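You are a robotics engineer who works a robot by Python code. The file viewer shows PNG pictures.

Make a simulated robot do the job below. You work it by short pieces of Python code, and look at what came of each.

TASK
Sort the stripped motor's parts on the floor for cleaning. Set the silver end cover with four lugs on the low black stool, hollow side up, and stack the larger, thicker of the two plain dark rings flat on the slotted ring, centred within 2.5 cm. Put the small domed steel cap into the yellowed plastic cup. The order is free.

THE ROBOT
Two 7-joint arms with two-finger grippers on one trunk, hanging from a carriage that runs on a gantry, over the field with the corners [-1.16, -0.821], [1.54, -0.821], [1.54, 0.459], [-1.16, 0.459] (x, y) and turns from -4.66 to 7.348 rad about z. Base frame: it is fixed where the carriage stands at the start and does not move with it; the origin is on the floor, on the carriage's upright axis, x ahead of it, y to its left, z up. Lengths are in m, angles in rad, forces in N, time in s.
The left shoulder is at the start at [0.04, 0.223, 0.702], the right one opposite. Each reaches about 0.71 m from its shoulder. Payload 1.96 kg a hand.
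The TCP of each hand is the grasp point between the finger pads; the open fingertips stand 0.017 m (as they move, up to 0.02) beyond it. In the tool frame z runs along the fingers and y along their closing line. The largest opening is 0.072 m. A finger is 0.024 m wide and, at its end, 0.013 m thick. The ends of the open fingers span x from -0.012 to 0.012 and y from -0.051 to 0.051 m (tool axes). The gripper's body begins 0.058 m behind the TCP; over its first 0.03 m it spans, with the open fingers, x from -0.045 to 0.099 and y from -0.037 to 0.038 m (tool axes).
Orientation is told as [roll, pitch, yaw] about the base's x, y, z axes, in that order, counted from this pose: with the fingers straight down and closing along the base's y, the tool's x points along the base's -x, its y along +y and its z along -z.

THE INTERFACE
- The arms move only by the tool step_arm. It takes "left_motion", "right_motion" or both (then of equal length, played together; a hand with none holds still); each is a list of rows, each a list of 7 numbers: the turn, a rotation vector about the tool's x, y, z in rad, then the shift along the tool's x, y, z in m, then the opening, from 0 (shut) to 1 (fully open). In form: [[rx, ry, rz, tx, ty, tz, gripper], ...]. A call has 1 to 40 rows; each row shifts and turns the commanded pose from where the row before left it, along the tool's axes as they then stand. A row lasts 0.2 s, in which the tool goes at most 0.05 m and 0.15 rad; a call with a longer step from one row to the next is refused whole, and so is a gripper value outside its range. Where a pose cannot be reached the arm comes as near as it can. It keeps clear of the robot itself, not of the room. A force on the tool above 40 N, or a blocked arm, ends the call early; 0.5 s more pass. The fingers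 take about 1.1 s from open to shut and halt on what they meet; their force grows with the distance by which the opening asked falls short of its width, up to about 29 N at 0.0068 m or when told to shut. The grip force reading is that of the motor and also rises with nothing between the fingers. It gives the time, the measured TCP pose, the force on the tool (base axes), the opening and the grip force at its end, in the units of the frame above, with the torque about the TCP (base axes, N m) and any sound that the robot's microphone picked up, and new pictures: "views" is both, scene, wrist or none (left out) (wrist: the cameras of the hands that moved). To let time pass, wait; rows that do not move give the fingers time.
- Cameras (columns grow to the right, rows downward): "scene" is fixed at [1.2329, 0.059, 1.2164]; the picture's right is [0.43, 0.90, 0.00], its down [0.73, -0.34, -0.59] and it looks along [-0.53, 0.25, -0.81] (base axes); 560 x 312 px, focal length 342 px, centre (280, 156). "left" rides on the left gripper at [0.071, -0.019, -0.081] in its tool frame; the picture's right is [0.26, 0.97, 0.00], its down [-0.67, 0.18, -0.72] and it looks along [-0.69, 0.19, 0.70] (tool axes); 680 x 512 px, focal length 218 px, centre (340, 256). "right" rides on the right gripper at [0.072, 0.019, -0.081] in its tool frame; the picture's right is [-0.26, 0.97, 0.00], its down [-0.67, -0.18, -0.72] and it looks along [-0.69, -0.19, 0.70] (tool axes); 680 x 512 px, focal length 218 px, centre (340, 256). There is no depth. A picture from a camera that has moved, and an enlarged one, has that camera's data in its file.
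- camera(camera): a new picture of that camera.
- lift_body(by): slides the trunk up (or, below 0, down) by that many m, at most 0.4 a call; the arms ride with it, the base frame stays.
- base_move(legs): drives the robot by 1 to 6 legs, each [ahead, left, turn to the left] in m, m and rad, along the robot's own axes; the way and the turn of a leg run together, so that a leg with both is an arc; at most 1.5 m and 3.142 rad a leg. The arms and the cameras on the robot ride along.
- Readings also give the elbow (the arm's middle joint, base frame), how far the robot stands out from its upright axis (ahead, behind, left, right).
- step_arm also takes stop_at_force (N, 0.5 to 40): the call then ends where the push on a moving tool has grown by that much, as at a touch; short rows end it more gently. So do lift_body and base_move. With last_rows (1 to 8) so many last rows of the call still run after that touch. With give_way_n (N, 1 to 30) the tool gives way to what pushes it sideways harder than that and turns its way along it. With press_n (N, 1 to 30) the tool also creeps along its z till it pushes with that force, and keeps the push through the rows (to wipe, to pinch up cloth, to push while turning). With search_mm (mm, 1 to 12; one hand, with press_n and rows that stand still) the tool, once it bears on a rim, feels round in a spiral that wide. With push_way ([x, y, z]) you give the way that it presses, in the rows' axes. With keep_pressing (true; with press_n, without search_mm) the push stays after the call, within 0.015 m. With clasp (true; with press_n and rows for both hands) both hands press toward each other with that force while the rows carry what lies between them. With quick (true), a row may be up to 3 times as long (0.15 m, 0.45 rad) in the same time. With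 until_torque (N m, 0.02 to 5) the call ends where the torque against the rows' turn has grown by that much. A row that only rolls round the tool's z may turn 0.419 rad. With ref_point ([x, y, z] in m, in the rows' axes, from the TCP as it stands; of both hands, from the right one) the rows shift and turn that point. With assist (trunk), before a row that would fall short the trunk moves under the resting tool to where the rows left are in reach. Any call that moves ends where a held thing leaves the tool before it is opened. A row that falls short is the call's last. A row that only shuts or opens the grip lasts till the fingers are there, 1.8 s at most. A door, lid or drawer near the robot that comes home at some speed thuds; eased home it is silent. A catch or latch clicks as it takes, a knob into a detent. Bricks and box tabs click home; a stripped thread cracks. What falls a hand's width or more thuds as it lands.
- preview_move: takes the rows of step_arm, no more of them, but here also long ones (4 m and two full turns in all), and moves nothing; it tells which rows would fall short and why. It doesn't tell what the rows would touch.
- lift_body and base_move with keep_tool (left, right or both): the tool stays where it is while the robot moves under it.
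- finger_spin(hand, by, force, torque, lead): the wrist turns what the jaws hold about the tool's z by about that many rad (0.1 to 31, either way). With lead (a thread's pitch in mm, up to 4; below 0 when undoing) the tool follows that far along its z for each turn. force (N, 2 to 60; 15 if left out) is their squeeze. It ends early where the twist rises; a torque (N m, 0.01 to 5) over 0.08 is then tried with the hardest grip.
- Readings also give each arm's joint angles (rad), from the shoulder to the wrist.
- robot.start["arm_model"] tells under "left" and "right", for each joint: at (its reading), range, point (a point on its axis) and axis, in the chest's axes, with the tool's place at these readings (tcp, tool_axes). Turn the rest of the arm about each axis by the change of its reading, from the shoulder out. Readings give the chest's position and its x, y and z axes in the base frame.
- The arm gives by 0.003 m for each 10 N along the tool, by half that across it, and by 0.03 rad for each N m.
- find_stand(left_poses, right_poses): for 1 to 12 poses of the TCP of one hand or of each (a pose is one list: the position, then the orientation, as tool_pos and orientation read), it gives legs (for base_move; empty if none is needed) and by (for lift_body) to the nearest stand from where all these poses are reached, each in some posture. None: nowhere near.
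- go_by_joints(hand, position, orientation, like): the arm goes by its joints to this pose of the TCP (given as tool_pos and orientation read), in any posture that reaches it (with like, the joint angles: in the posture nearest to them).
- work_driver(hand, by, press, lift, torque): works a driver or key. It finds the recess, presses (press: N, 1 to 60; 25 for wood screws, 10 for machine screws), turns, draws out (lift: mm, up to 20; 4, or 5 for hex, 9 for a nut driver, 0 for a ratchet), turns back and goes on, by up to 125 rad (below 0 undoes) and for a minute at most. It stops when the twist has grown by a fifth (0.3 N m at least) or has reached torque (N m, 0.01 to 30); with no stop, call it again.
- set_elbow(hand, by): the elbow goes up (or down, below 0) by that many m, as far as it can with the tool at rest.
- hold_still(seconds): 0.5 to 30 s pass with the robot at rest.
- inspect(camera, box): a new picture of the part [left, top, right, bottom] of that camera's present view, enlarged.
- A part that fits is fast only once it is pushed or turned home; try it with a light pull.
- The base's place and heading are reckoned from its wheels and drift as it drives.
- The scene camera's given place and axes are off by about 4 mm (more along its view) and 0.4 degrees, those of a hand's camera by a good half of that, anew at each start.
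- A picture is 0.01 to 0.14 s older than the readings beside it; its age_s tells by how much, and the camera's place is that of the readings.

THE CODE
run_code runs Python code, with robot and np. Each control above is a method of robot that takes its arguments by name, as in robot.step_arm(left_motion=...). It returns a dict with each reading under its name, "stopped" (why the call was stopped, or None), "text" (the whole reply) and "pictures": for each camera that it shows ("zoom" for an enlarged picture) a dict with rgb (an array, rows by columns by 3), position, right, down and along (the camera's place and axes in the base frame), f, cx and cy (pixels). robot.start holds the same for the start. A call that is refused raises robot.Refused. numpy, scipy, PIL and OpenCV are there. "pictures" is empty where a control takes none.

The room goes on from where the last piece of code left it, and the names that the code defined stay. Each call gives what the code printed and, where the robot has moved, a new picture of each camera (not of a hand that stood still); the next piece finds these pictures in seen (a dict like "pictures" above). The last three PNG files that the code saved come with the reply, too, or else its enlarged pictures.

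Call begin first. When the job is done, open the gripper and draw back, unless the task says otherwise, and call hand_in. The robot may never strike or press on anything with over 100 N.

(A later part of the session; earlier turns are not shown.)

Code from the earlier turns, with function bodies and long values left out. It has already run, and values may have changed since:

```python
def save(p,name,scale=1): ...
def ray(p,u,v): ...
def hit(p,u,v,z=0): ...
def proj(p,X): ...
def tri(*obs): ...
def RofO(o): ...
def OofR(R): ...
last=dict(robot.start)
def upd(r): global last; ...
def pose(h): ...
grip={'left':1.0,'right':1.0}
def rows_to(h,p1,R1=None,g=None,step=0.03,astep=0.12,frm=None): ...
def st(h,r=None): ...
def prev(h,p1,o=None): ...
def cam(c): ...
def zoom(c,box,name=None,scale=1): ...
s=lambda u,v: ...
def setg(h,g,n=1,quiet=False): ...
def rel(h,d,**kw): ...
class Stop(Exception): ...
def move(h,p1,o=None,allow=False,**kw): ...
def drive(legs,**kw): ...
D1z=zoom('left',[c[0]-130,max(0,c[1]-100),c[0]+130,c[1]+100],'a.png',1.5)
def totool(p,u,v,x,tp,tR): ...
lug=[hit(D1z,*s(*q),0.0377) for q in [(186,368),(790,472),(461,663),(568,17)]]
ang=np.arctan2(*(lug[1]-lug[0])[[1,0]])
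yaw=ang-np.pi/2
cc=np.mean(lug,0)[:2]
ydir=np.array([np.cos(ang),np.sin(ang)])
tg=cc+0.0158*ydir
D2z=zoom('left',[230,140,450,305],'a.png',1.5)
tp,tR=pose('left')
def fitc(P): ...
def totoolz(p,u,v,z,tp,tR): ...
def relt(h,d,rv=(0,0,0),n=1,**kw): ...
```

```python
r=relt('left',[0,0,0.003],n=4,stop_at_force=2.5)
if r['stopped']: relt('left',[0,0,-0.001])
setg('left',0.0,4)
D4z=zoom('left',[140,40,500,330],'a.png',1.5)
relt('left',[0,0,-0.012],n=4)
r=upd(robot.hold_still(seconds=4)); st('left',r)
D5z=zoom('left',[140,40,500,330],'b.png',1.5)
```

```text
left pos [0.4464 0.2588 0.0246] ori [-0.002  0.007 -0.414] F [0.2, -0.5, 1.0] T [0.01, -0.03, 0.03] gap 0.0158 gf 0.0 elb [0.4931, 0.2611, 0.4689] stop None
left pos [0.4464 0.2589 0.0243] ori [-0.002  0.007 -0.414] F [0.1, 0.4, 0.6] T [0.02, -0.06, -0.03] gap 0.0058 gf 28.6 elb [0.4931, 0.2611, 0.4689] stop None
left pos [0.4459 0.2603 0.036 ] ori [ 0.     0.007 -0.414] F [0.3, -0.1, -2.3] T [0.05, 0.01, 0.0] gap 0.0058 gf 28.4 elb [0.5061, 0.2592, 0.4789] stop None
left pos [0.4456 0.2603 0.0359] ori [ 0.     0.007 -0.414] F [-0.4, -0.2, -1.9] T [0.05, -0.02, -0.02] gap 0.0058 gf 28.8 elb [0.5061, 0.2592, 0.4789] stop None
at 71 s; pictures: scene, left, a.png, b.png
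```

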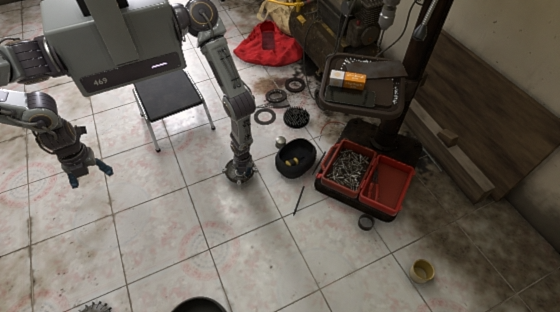

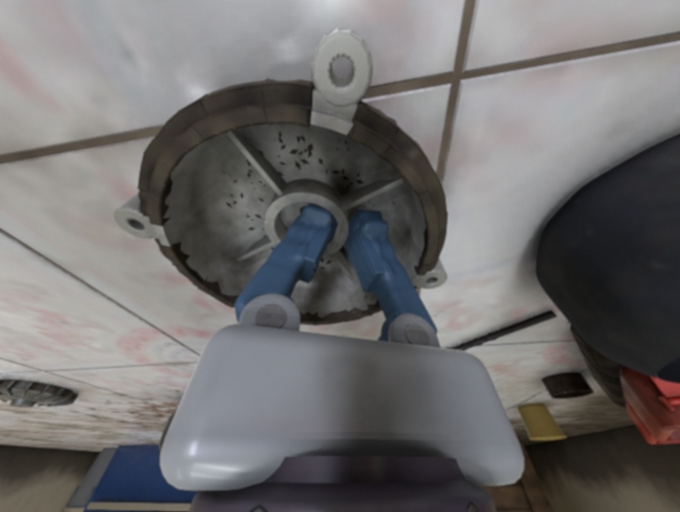

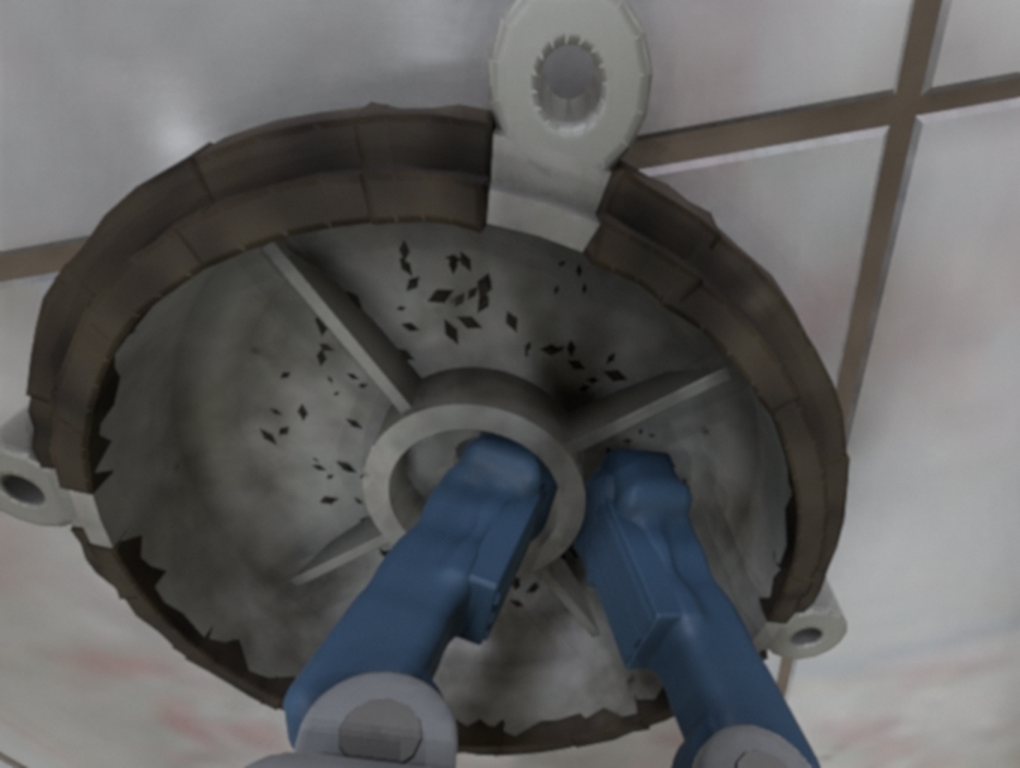

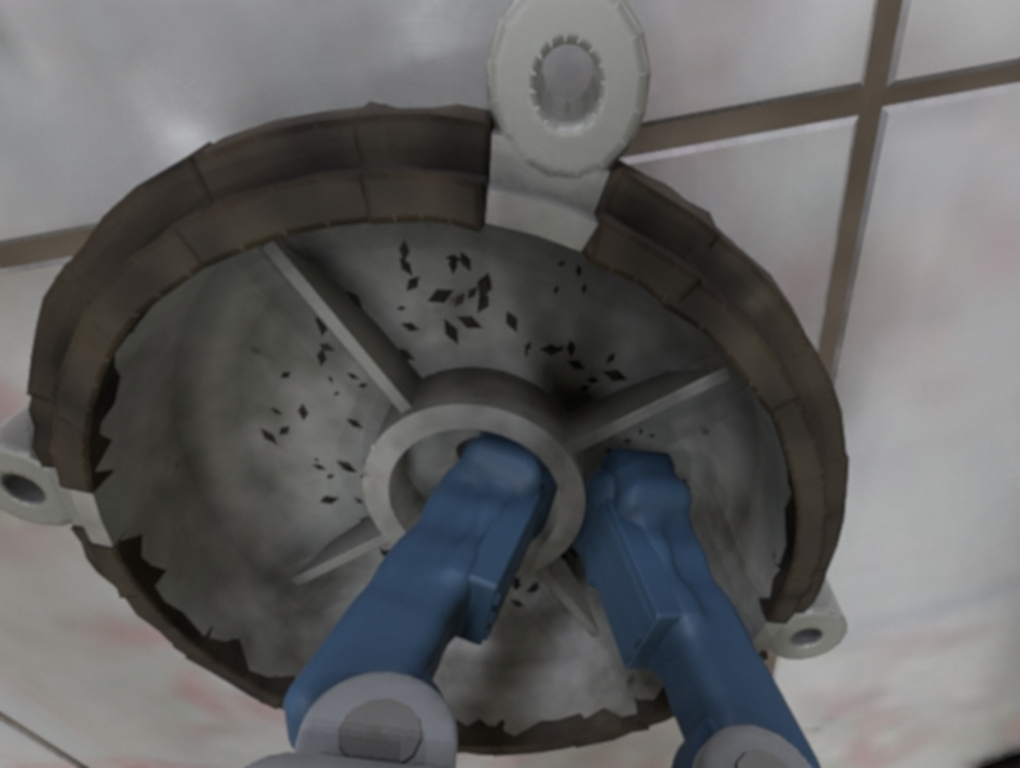

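```python
import cv2
def shift(a,b,box):
    A=cv2.cvtColor(np.asarray(a['rgb']).astype(np.uint8),cv2.COLOR_RGB2GRAY).astype(np.float32);B=cv2.cvtColor(np.asarray(b['rgb']).astype(np.uint8),cv2.COLOR_RGB2GRAY).astype(np.float32)
    x0,y0,x1,y1=box
    res=cv2.matchTemplate(B[max(0,y0-25):y1+25,max(0,x0-25):x1+25],A[y0:y1,x0:x1],cv2.TM_CCOEFF_NORMED)
    _,m,_,l=cv2.minMaxLoc(res); return l[0]-(x0-max(0,x0-25)),l[1]-(y0-max(0,y0-25)),round(m,2)
def chk():
    z=zoom('left',[140,40,500,330],'b.png',1.5); print('slip',shift(D4z,z,(250,150,420,260)),shift(D4z,z,(60,200,230,330)), last['left_finger_gap']); return z
for k in range(2):
    relt('left',[0,0,-0.02],n=1); relt('left',[0,0,0.02],n=1)
    relt('left',[0.02,0,0],n=1); relt('left',[-0.02,0,0],n=1)
    chk()
```

```text
left pos [0.445  0.2584 0.0561] ori [ 0.     0.007 -0.414] F [0.0, 0.9, -2.5] T [0.05, -0.05, 0.01] gap 0.0058 gf 28.3 elb [0.5202, 0.2626, 0.4931] stop None
left pos [0.4449 0.2603 0.0353] ori [ 0.     0.007 -0.414] F [0.9, 0.3, -2.1] T [0.03, -0.01, 0.04] gap 0.0058 gf 29.2 elb [0.5028, 0.26, 0.4754] stop None
left pos [0.4262 0.2683 0.0364] ori [ 0.     0.007 -0.414] F [-1.0, 0.4, -2.5] T [0.05, -0.01, 0.01] gap 0.0058 gf 28.3 elb [0.5009, 0.2658, 0.4751] stop None
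left pos [0.4441 0.26   0.0365] ori [ 0.     0.007 -0.414] F [-0.5, 0.7, -2.6] T [0.01, -0.02, -0.05] gap 0.0058 gf 28.6 elb [0.5036, 0.2592, 0.4775] stop None
slip (0, 0, 0.99) (1, -1, 0.99) 0.0058
left pos [0.4443 0.2606 0.0556] ori [ 0.002  0.006 -0.415] F [1.0, -0.6, -2.0] T [-0.03, -0.06, -0.01] gap 0.0058 gf 28.2 elb [0.5181, 0.2616, 0.4944] stop None
left pos [0.4456 0.2597 0.0371] ori [ 0.002  0.006 -0.415] F [-1.2, 0.0, -2.5] T [0.07, -0.03, -0.02] gap 0.0058 gf 28.5 elb [0.5051, 0.259, 0.4765] stop None
left pos [0.4272 0.2673 0.0346] ori [ 0.001  0.005 -0.415] F [0.4, 1.1, -2.5] T [0.01, 0.0, 0.03] gap 0.0058 gf 28.4 elb [0.4973, 0.2619, 0.4726] stop None
left pos [0.4448 0.2598 0.0364] ori [ 0.003  0.006 -0.413] F [-0.4, 0.3, -2.8] T [0.07, 0.0, 0.02] gap 0.0058 gf 28.7 elb [0.5041, 0.2591, 0.4746] stop None
slip (0, -1, 0.98) (1, -2, 0.99) 0.0058
at 77 s; pictures: scene, b.png
```

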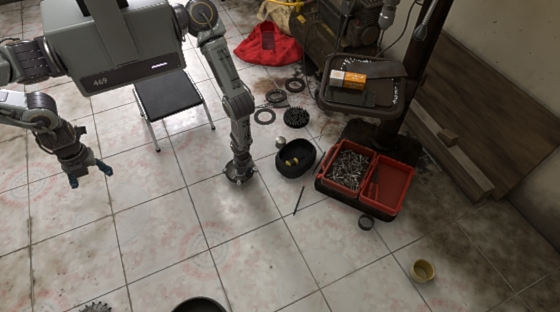

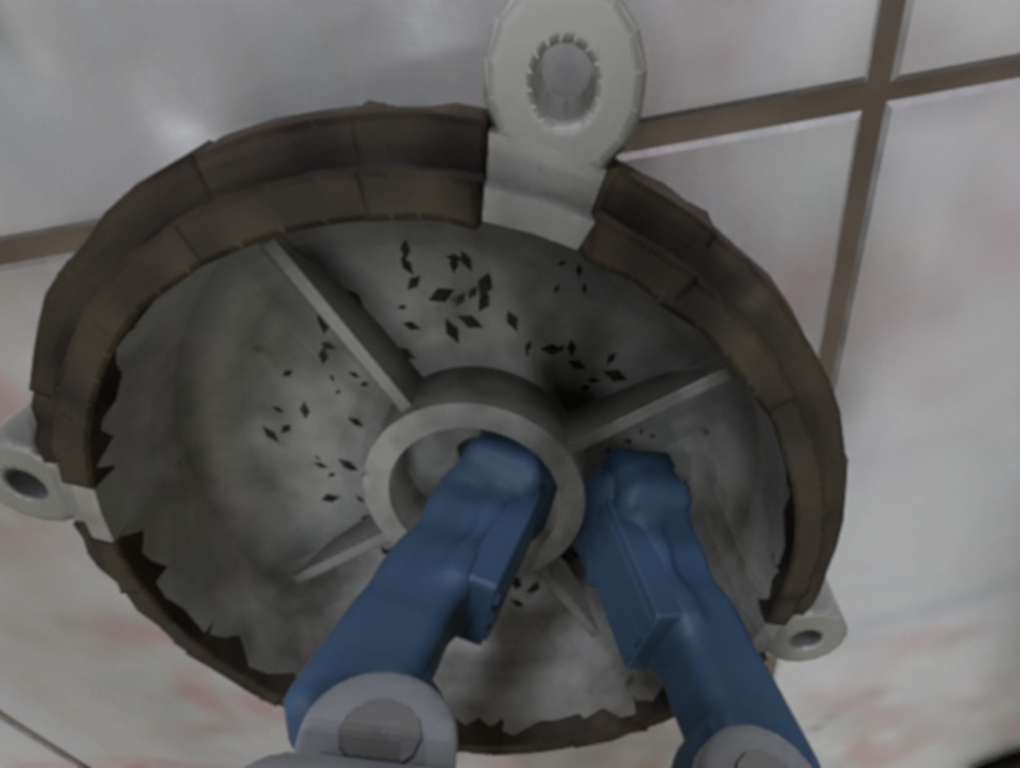

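```python
move('left',[0.447,0.255,0.11],step=0.012); chk()
move('left',[0.45,0.25,0.19],step=0.012); chk()
move('left',[0.45,0.25,0.26],step=0.012); z=chk()
```

```text
left pos [0.4471 0.2549 0.1102] ori [ 0.003  0.006 -0.413] F [-0.1, 0.1, -1.4] T [0.03, -0.02, -0.01] gap 0.0058 gf 28.1 elb [0.5526, 0.2716, 0.5366] stop None
slip (0, -1, 0.97) (1, -2, 0.98) 0.0058
left pos [0.449  0.2507 0.1894] ori [ 0.002  0.006 -0.413] F [0.0, -0.1, -2.2] T [0.02, -0.03, 0.0] gap 0.0058 gf 29.0 elb [0.587, 0.271, 0.5987] stop None
slip (0, -1, 0.96) (1, -2, 0.98) 0.0058
left pos [0.4508 0.251  0.2603] ori [ 0.003  0.006 -0.413] F [1.1, -0.1, -3.2] T [0.02, -0.02, 0.02] gap 0.0058 gf 28.0 elb [0.5953, 0.281, 0.6623] stop None
slip (0, -1, 0.96) (1, -2, 0.98) 0.0058
at 83 s; pictures: scene, left, b.png
```

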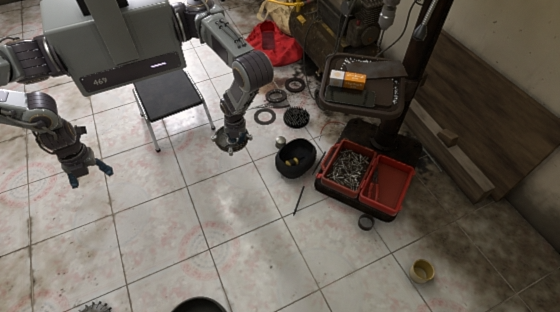

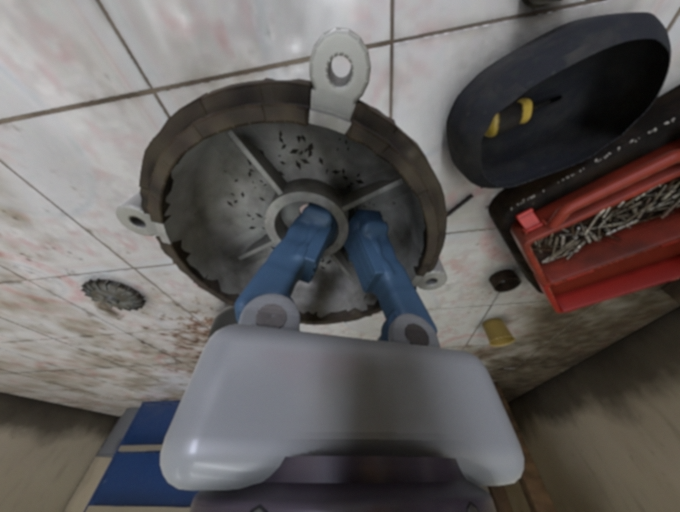

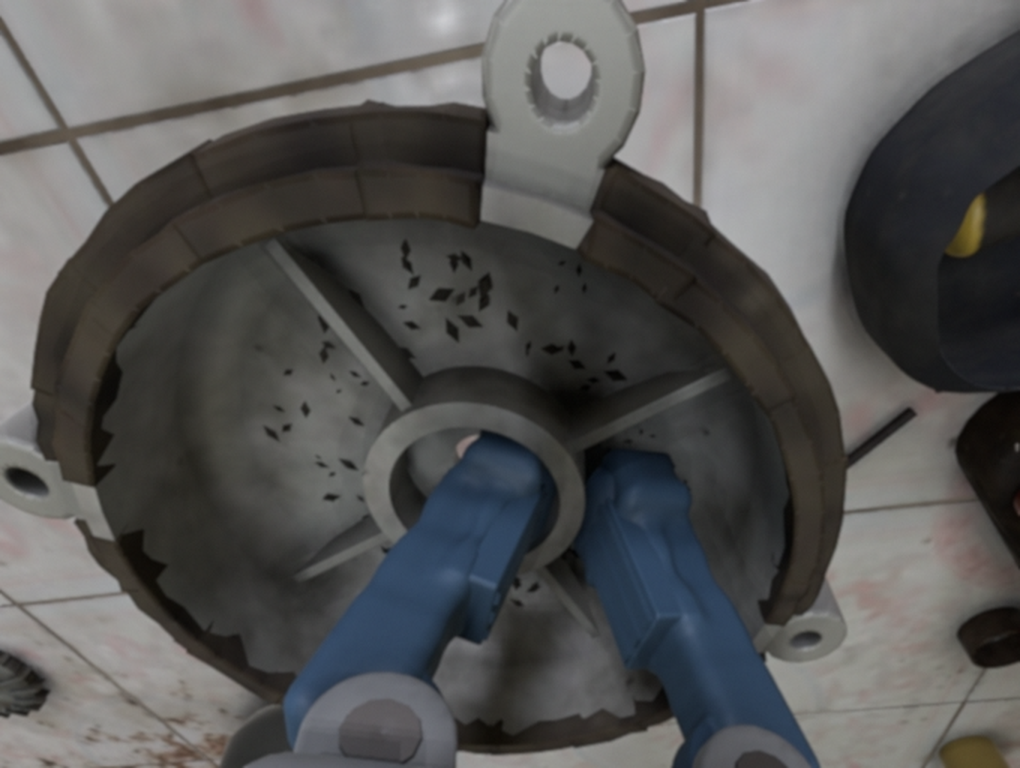

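```python
p,_=pose('left')
assert last['left_finger_gap']>0.004 and p[2]>0.25
d=np.array([0.030,0.097])-p[:2]
drive([[d[0],d[1],0]]); chk()
zs=zoom('scene',[120,45,230,150],'c.png',2)
```

```text
left pos [0.0305 0.0964 0.2605] ori [ 0.003  0.006 -0.413] F [-1.3, -0.4, -1.6] T [0.03, -0.03, -0.02] gap 0.0058 gf 28.3 elb [0.1776, 0.1275, 0.6673] stop None
base [-0.122, -0.1471, 0.006]
slip (0, -1, 0.67) (2, -2, 0.96) 0.0058
at 86 s; pictures: scene, right, left, b.png, c.png
```

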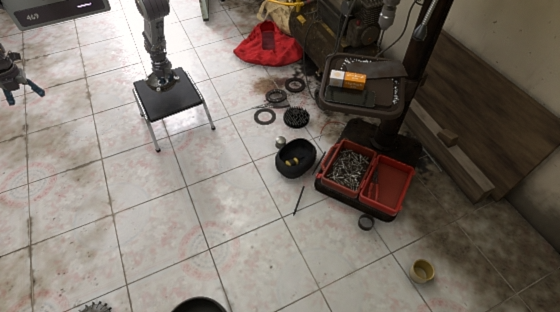

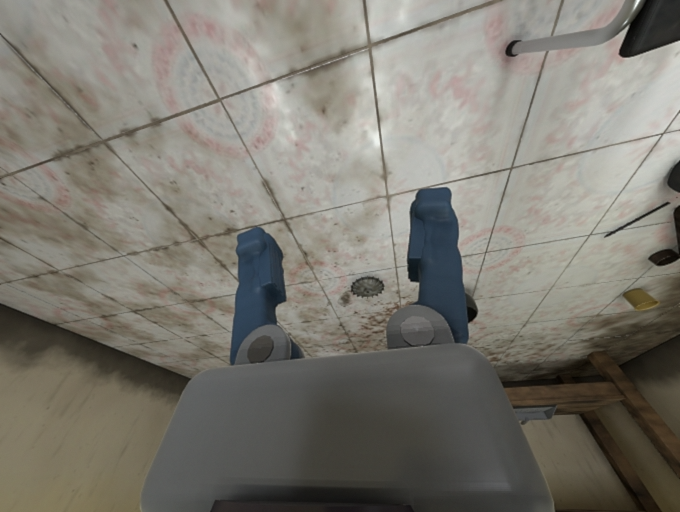

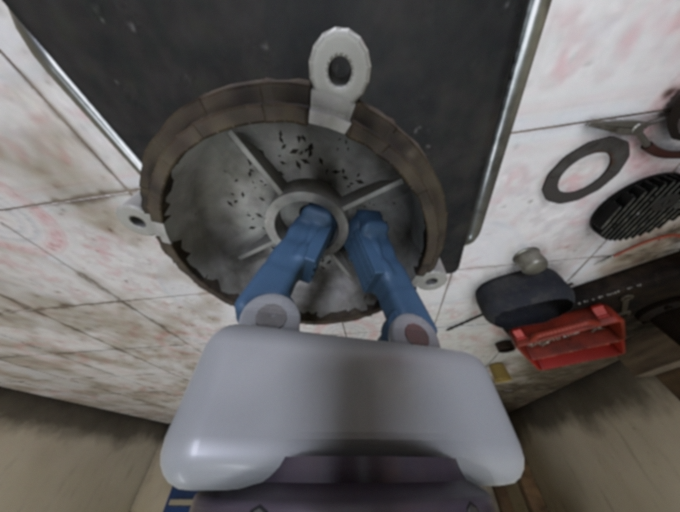

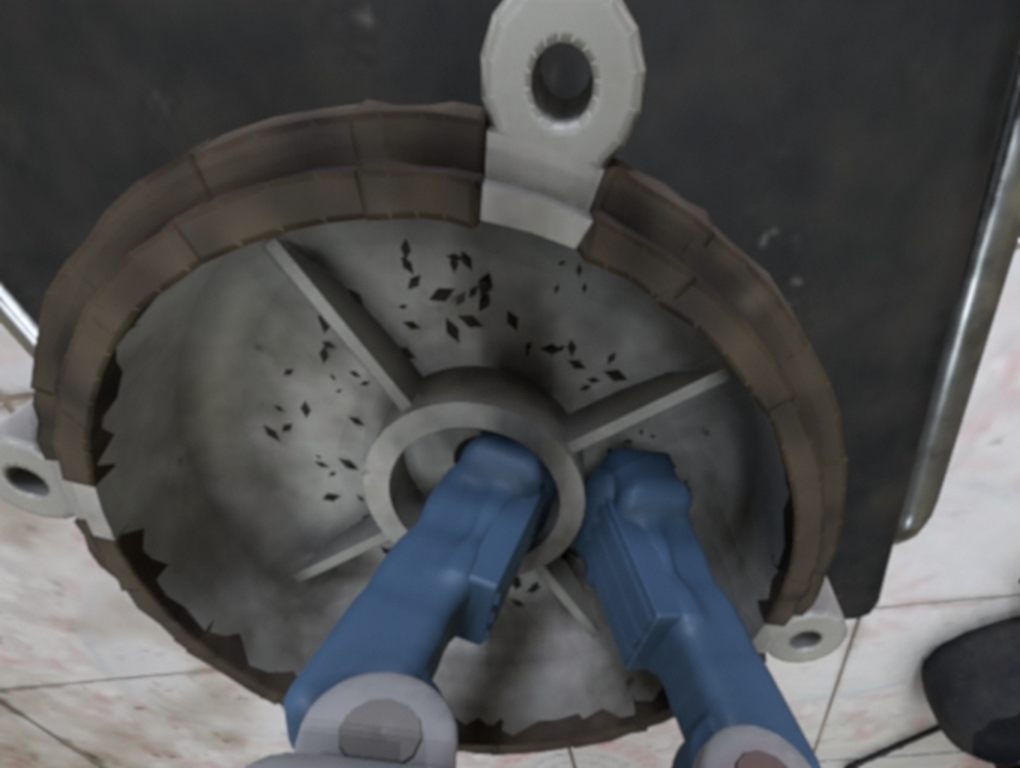

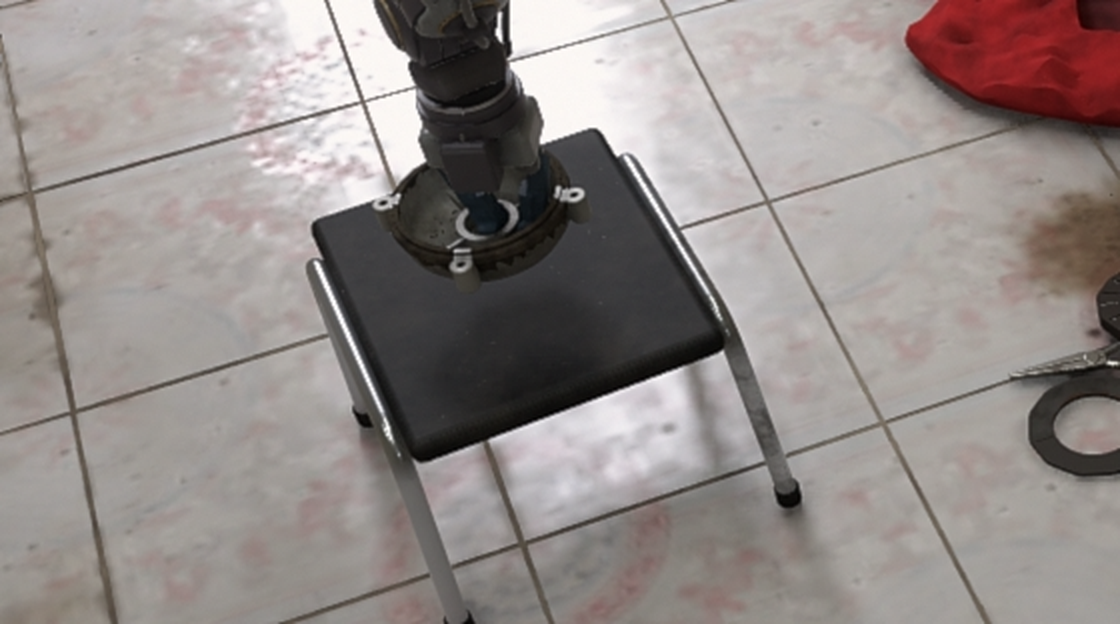

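```python
p,_=pose('left')
r=move('left',[p[0]+0.003,p[1],0.205],step=0.003,stop_at_force=3)
r=upd(robot.hold_still(seconds=0.6)); st('left',r); chk()
zs=zoom('scene',[120,45,230,150],'c.png',2)
```

```text
left pos [0.0336 0.0964 0.2252] ori [ 0.002  0.006 -0.411] F [-0.7, 0.1, -2.2] T [0.04, -0.02, 0.01] gap 0.0058 gf 28.1 elb [0.1737, 0.1238, 0.6356] stop stopped in row 15 (left hand): the force on the tool changed by as much as was asked; the commanded pose now lies on the row's line, as far along as the tool got
left pos [0.0336 0.0964 0.2253] ori [ 0.003  0.006 -0.413] F [-0.3, 1.0, -1.6] T [0.05, -0.04, -0.02] gap 0.0058 gf 29.0 elb [0.1737, 0.1238, 0.6356] stop None
slip (0, 0, 0.72) (0, 0, 0.97) 0.0058
at 90 s; pictures: scene, left, b.png, c.png
```

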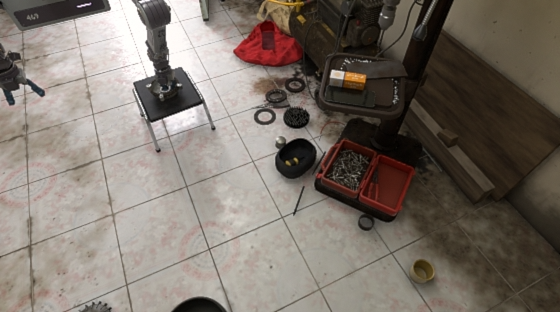

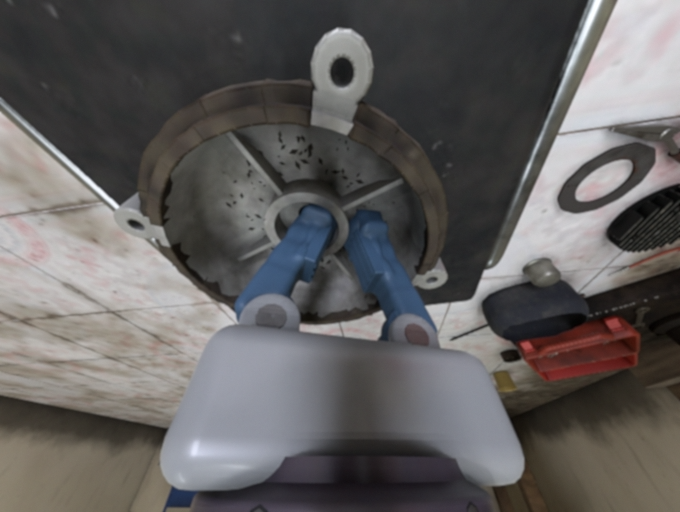

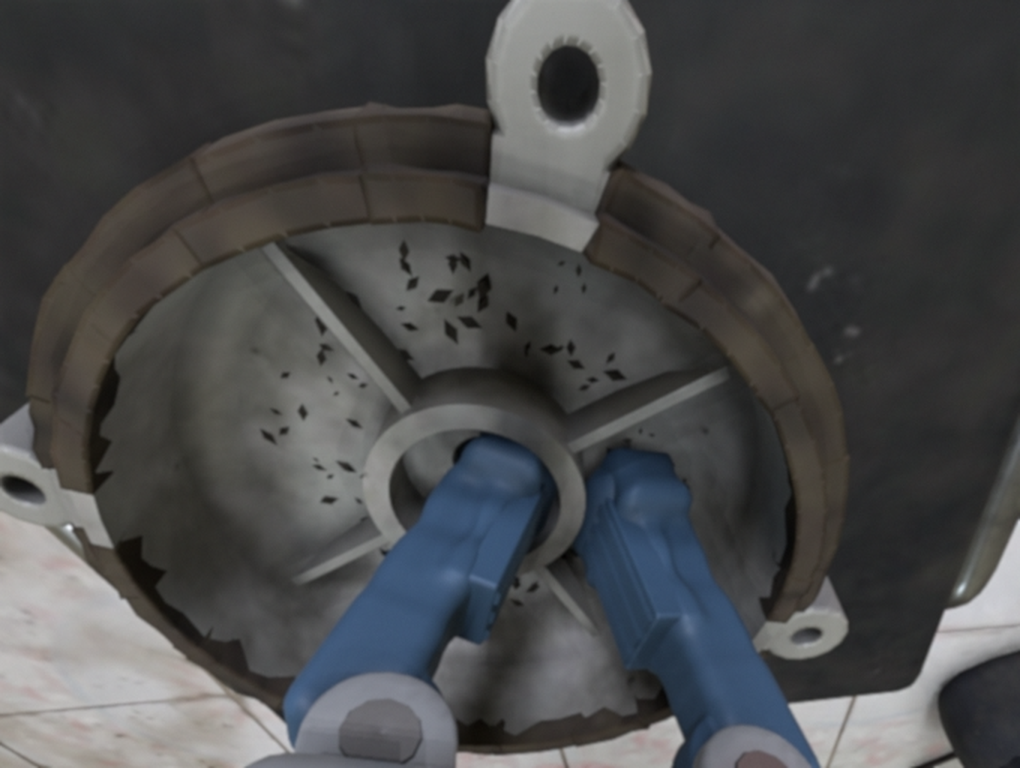

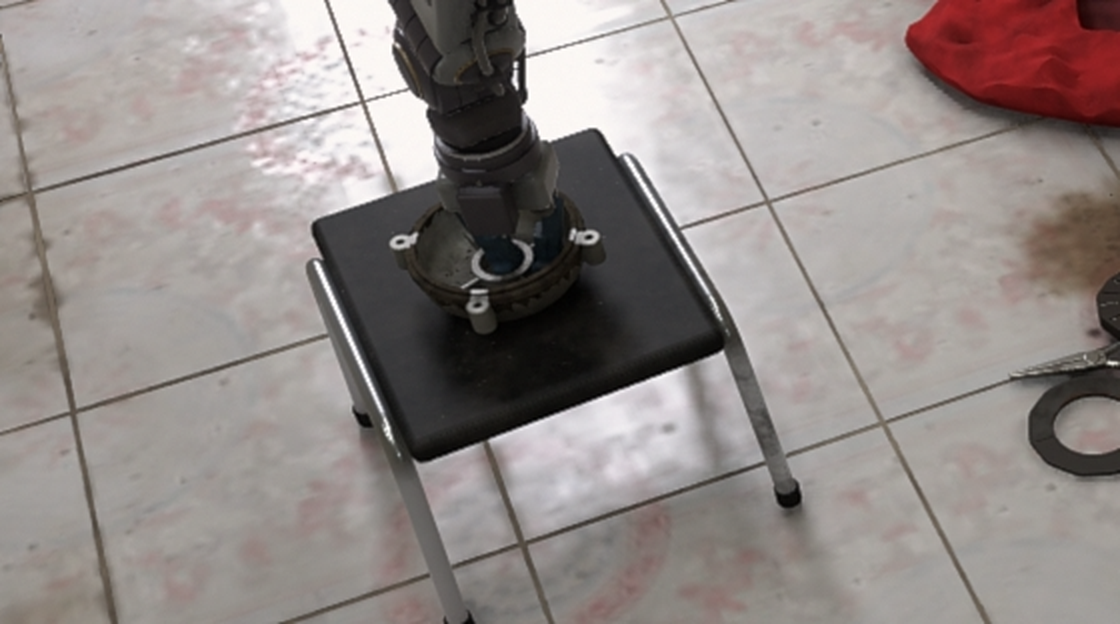

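```python
relt('left',[0,0,0.0006])
setg('left',0.21,3)
r=relt('left',[0,0,-0.03],n=8,stop_at_force=2.5)
assert not r['stopped']
rel('left',[0,0,0.10])
zs=zoom('scene',[120,45,230,150],'c.png',2)
```

```text
left pos [0.0336 0.0963 0.2251] ori [ 0.002  0.006 -0.413] F [0.2, -0.3, -1.0] T [0.02, 0.02, 0.0] gap 0.0058 gf 28.4 elb [0.1737, 0.1238, 0.6356] stop None
left pos [0.0336 0.0961 0.2249] ori [ 0.002  0.006 -0.413] F [-0.3, -0.8, 3.0] T [0.02, -0.03, 0.0] gap 0.0147 gf 0.1 elb [0.1737, 0.1238, 0.6356] stop None
left pos [0.0339 0.0945 0.2541] ori [-0.003  0.005 -0.414] F [-1.3, 0.0, -0.2] T [-0.02, 0.0, 0.01] gap 0.0147 gf 0.0 elb [0.178, 0.1253, 0.659] stop None
left pos [0.0336 0.0958 0.3222] ori [-0.003  0.005 -0.414] F [0.1, 0.2, -0.3] T [-0.01, 0.01, -0.01] gap 0.0147 gf 0.0 elb [0.1722, 0.1313, 0.7299] stop None
at 95 s; pictures: scene, left, c.png
```

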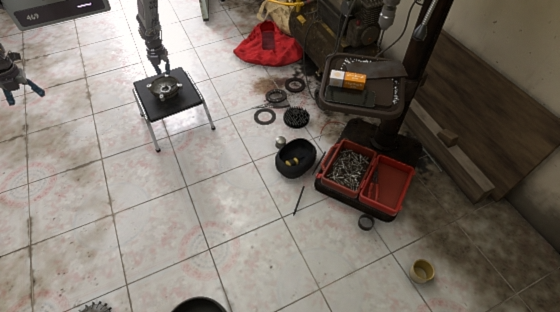

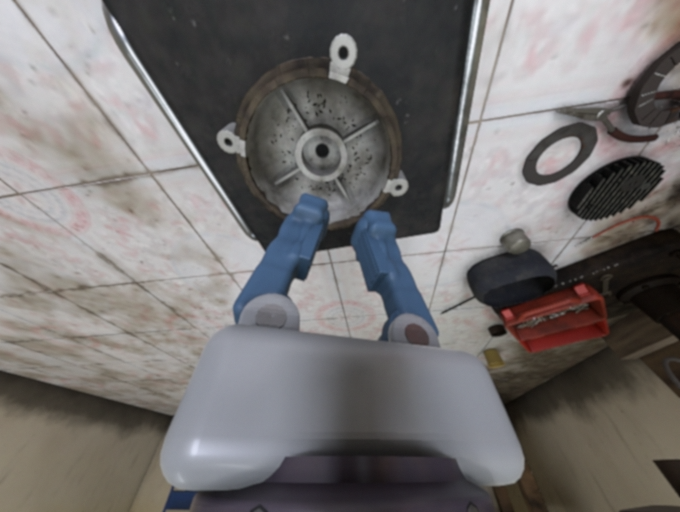

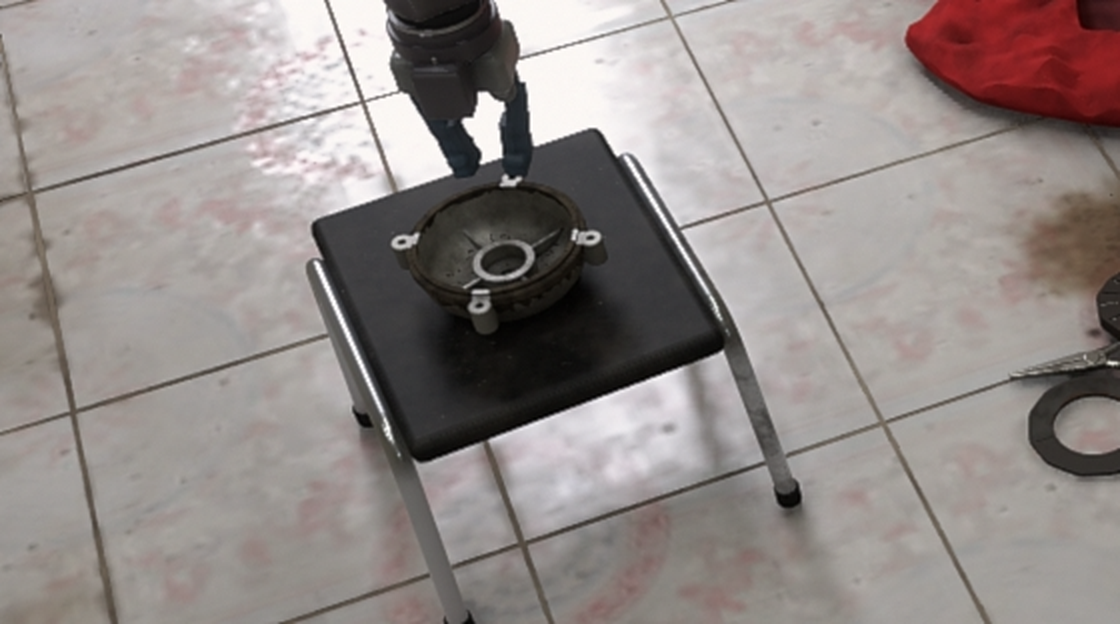

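```python
setg('left',1.0,1,quiet=True)
drive([[0.0,0.36,0]])
move('left',[0.04,0.47,0.26],[0,0,1.0]); E1=cam('left'); save(E1,'a.png',1.5)
move('left',[-0.03,0.50,0.20],[0,0,0.3]); E2=cam('left'); save(E2,'b.png',1.5)
print(last['left_joint angles'])
```

```text
left pos [0.0344 0.4534 0.3221] ori [-0.001  0.006 -0.417] F [0.1, 0.4, -0.3] T [-0.02, 0.01, -0.03] gap 0.0714 gf 0.0 elb [0.172, 0.4856, 0.7316] stop None
base [-0.1171, 0.2095, 0.004]
left pos [0.0397 0.4712 0.2596] ori [0.003 0.001 0.998] F [0.3, 1.0, -0.6] T [0.01, 0.02, -0.01] gap 0.0714 gf 0.0 elb [0.1657, 0.5346, 0.6705] stop None
left pos [-0.0296  0.4988  0.2017] ori [-0.004 -0.002  0.298] F [0.1, -0.2, -0.1] T [-0.02, -0.02, 0.01] gap 0.0714 gf 0.1 elb [0.1443, 0.5281, 0.5829] stop None
[1.264, 0.349, -0.126, 2.075, -0.319, 0.777, -0.227]
at 103 s; pictures: scene, right, left, a.png, b.png
```

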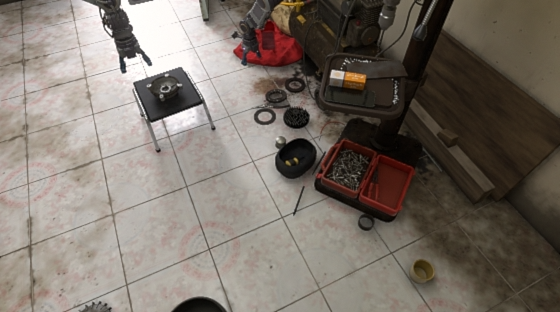

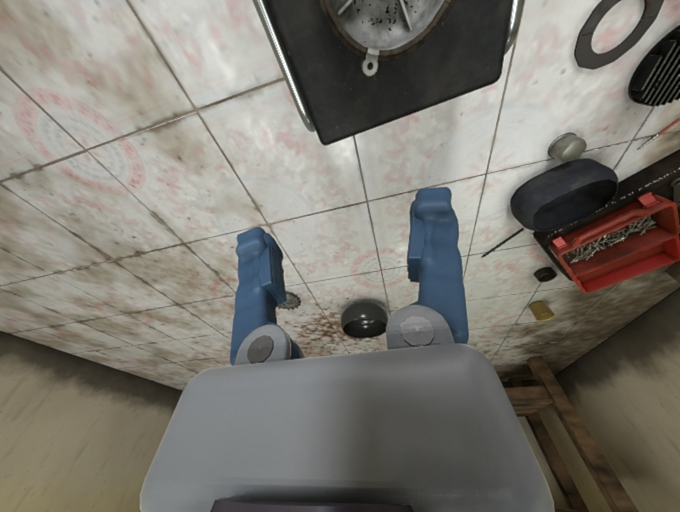

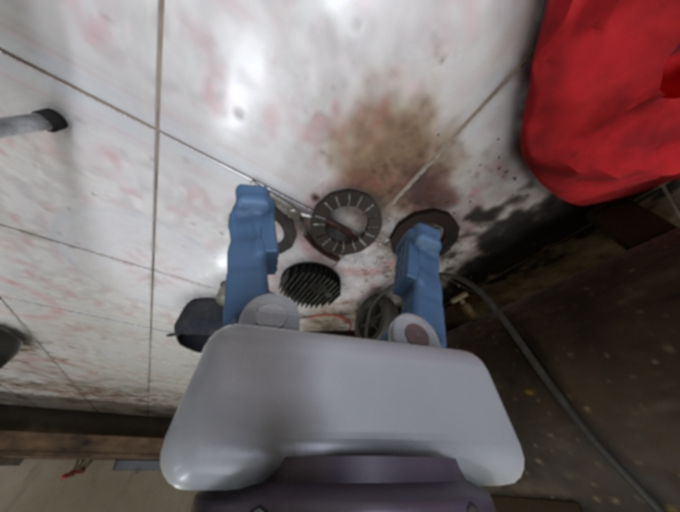

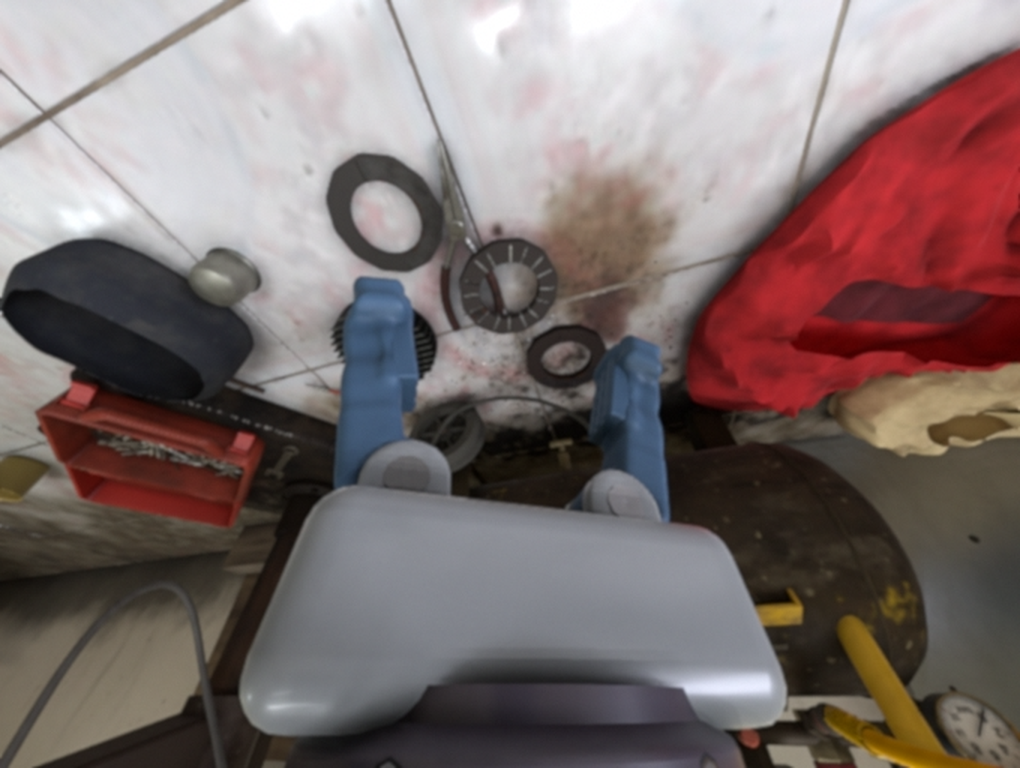

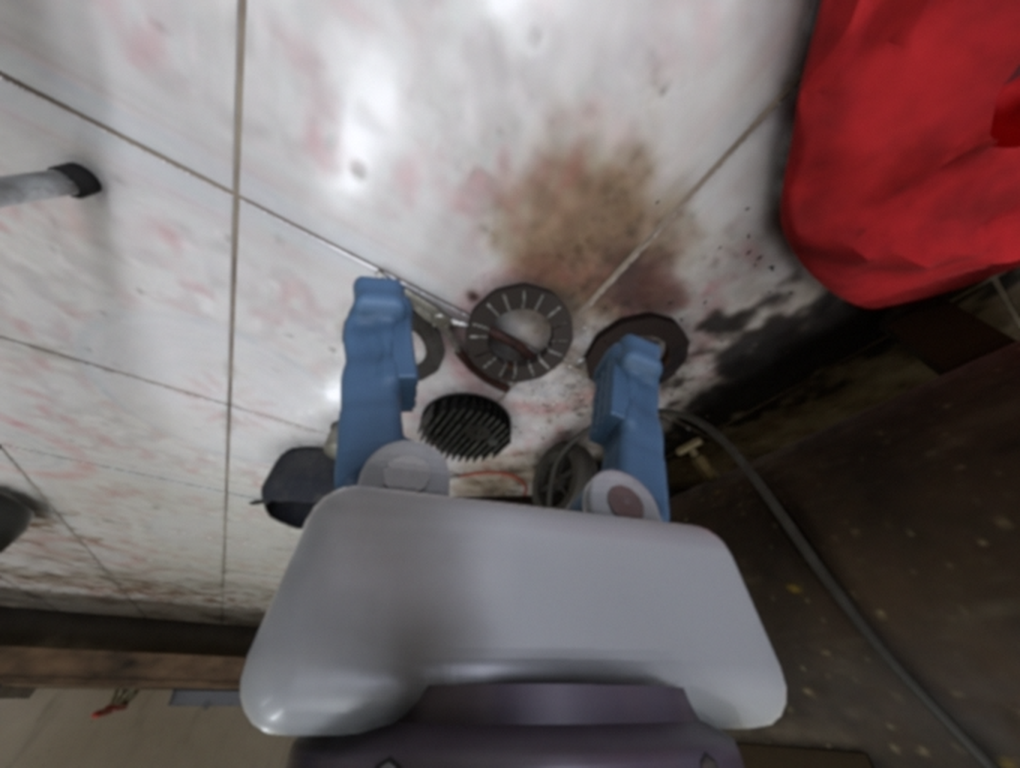

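```python
drive([[0.04,0.09,0]])
move('left',[0.07,0.60,0.14],[0,0,1.2]); E3=cam('left'); E3z=zoom('left',[200,70,480,280],'a.png',1.5)
move('left',[0.11,0.62,0.14],[0,0,0.2]); E4=cam('left'); save(E4,'b.png',1.5)
print(last['left_joint angles'],last['stands out'])
```

```text
left pos [0.0094 0.59   0.2009] ori [ 0.001 -0.002  0.298] F [-0.1, 0.4, -0.6] T [-0.04, -0.01, -0.01] gap 0.0714 gf 0.2 elb [0.185, 0.6146, 0.5857] stop None
base [-0.0788, 0.3003, -0.004]
left pos [0.0703 0.5979 0.139 ] ori [0.002 0.    1.201] F [-0.7, 0.4, -0.2] T [0.02, 0.01, -0.02] gap 0.0714 gf 0.1 elb [0.157, 0.654, 0.5645] stop None
left pos [0.1112 0.6207 0.1393] ori [-0.006  0.002  0.197] F [-0.3, 0.6, 1.1] T [-0.02, -0.01, -0.03] gap 0.0714 gf 0.0 elb [0.1861, 0.602, 0.5777] stop None
[1.246, 0.302, -0.101, 1.611, -0.209, 0.347, -0.129] [0.333, 0.094, 0.375, 0.442]
at 110 s; pictures: scene, right, left, a.png, b.png
```

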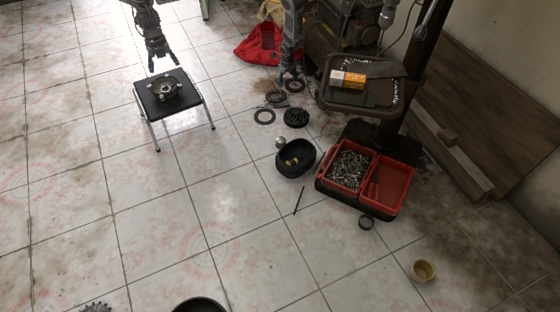

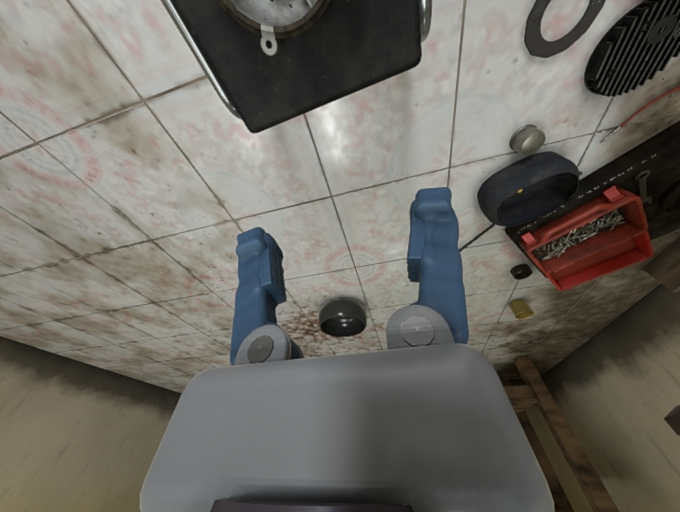

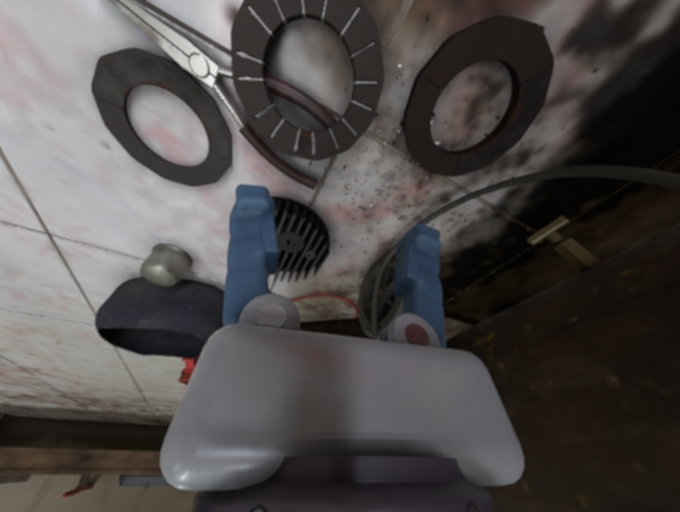

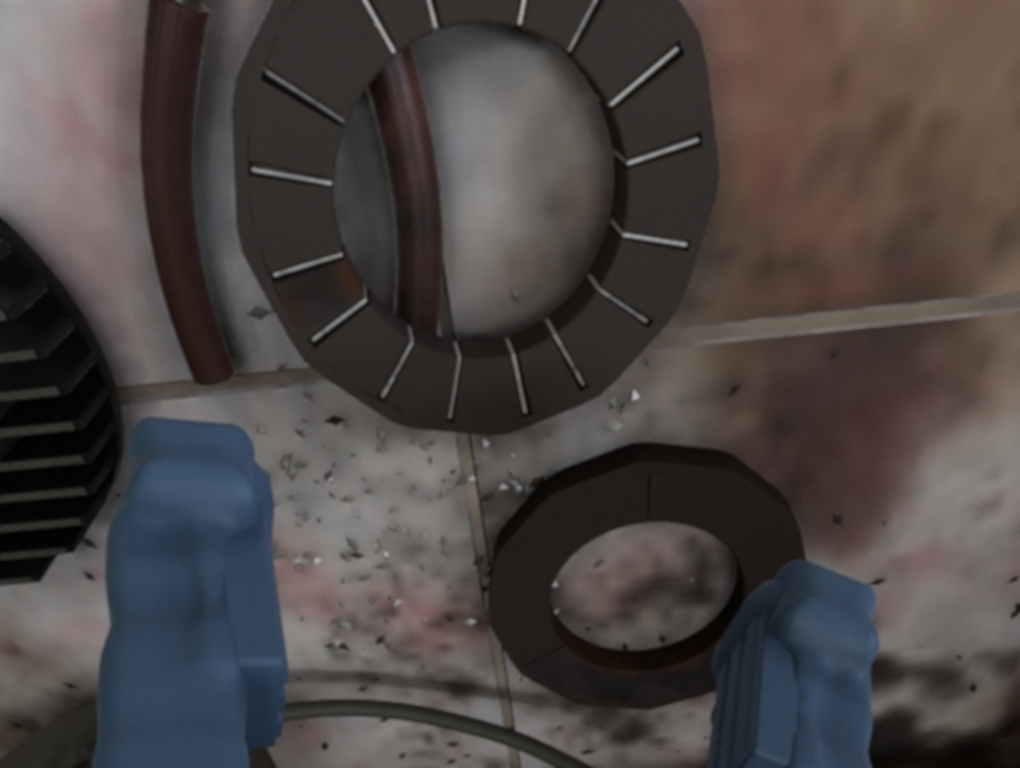

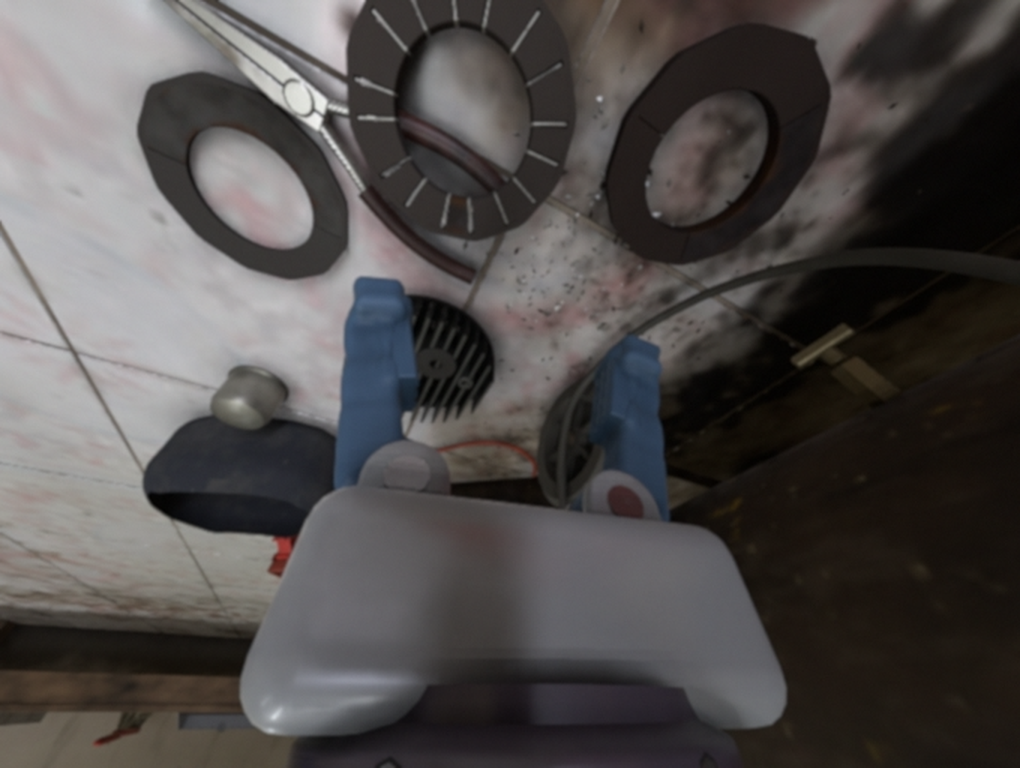

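```python
move('left',[0.05,0.62,0.13],[0,0,0.1]); E5=cam('left'); E5z=zoom('left',[220,40,560,295],'a.png',1.5)
move('left',[0.10,0.565,0.13],[0,0,1.5]); E6=cam('left'); E6z=zoom('left',[220,80,500,290],'b.png',1.5)
save(E6,'c.png',1.5)
```

```text
left pos [0.05   0.6192 0.1326] ori [ 0.003 -0.003  0.107] F [0.5, -0.3, -0.2] T [0.02, 0.03, -0.01] gap 0.0714 gf 0.0 elb [0.1698, 0.603, 0.5491] stop None
left pos [0.0987 0.5658 0.1294] ori [ 0.001 -0.002  1.499] F [0.4, 0.0, 1.2] T [0.0, -0.03, 0.03] gap 0.0714 gf 0.1 elb [0.1577, 0.6488, 0.5579] stop None
at 114 s; pictures: scene, left, a.png, b.png, c.png
```

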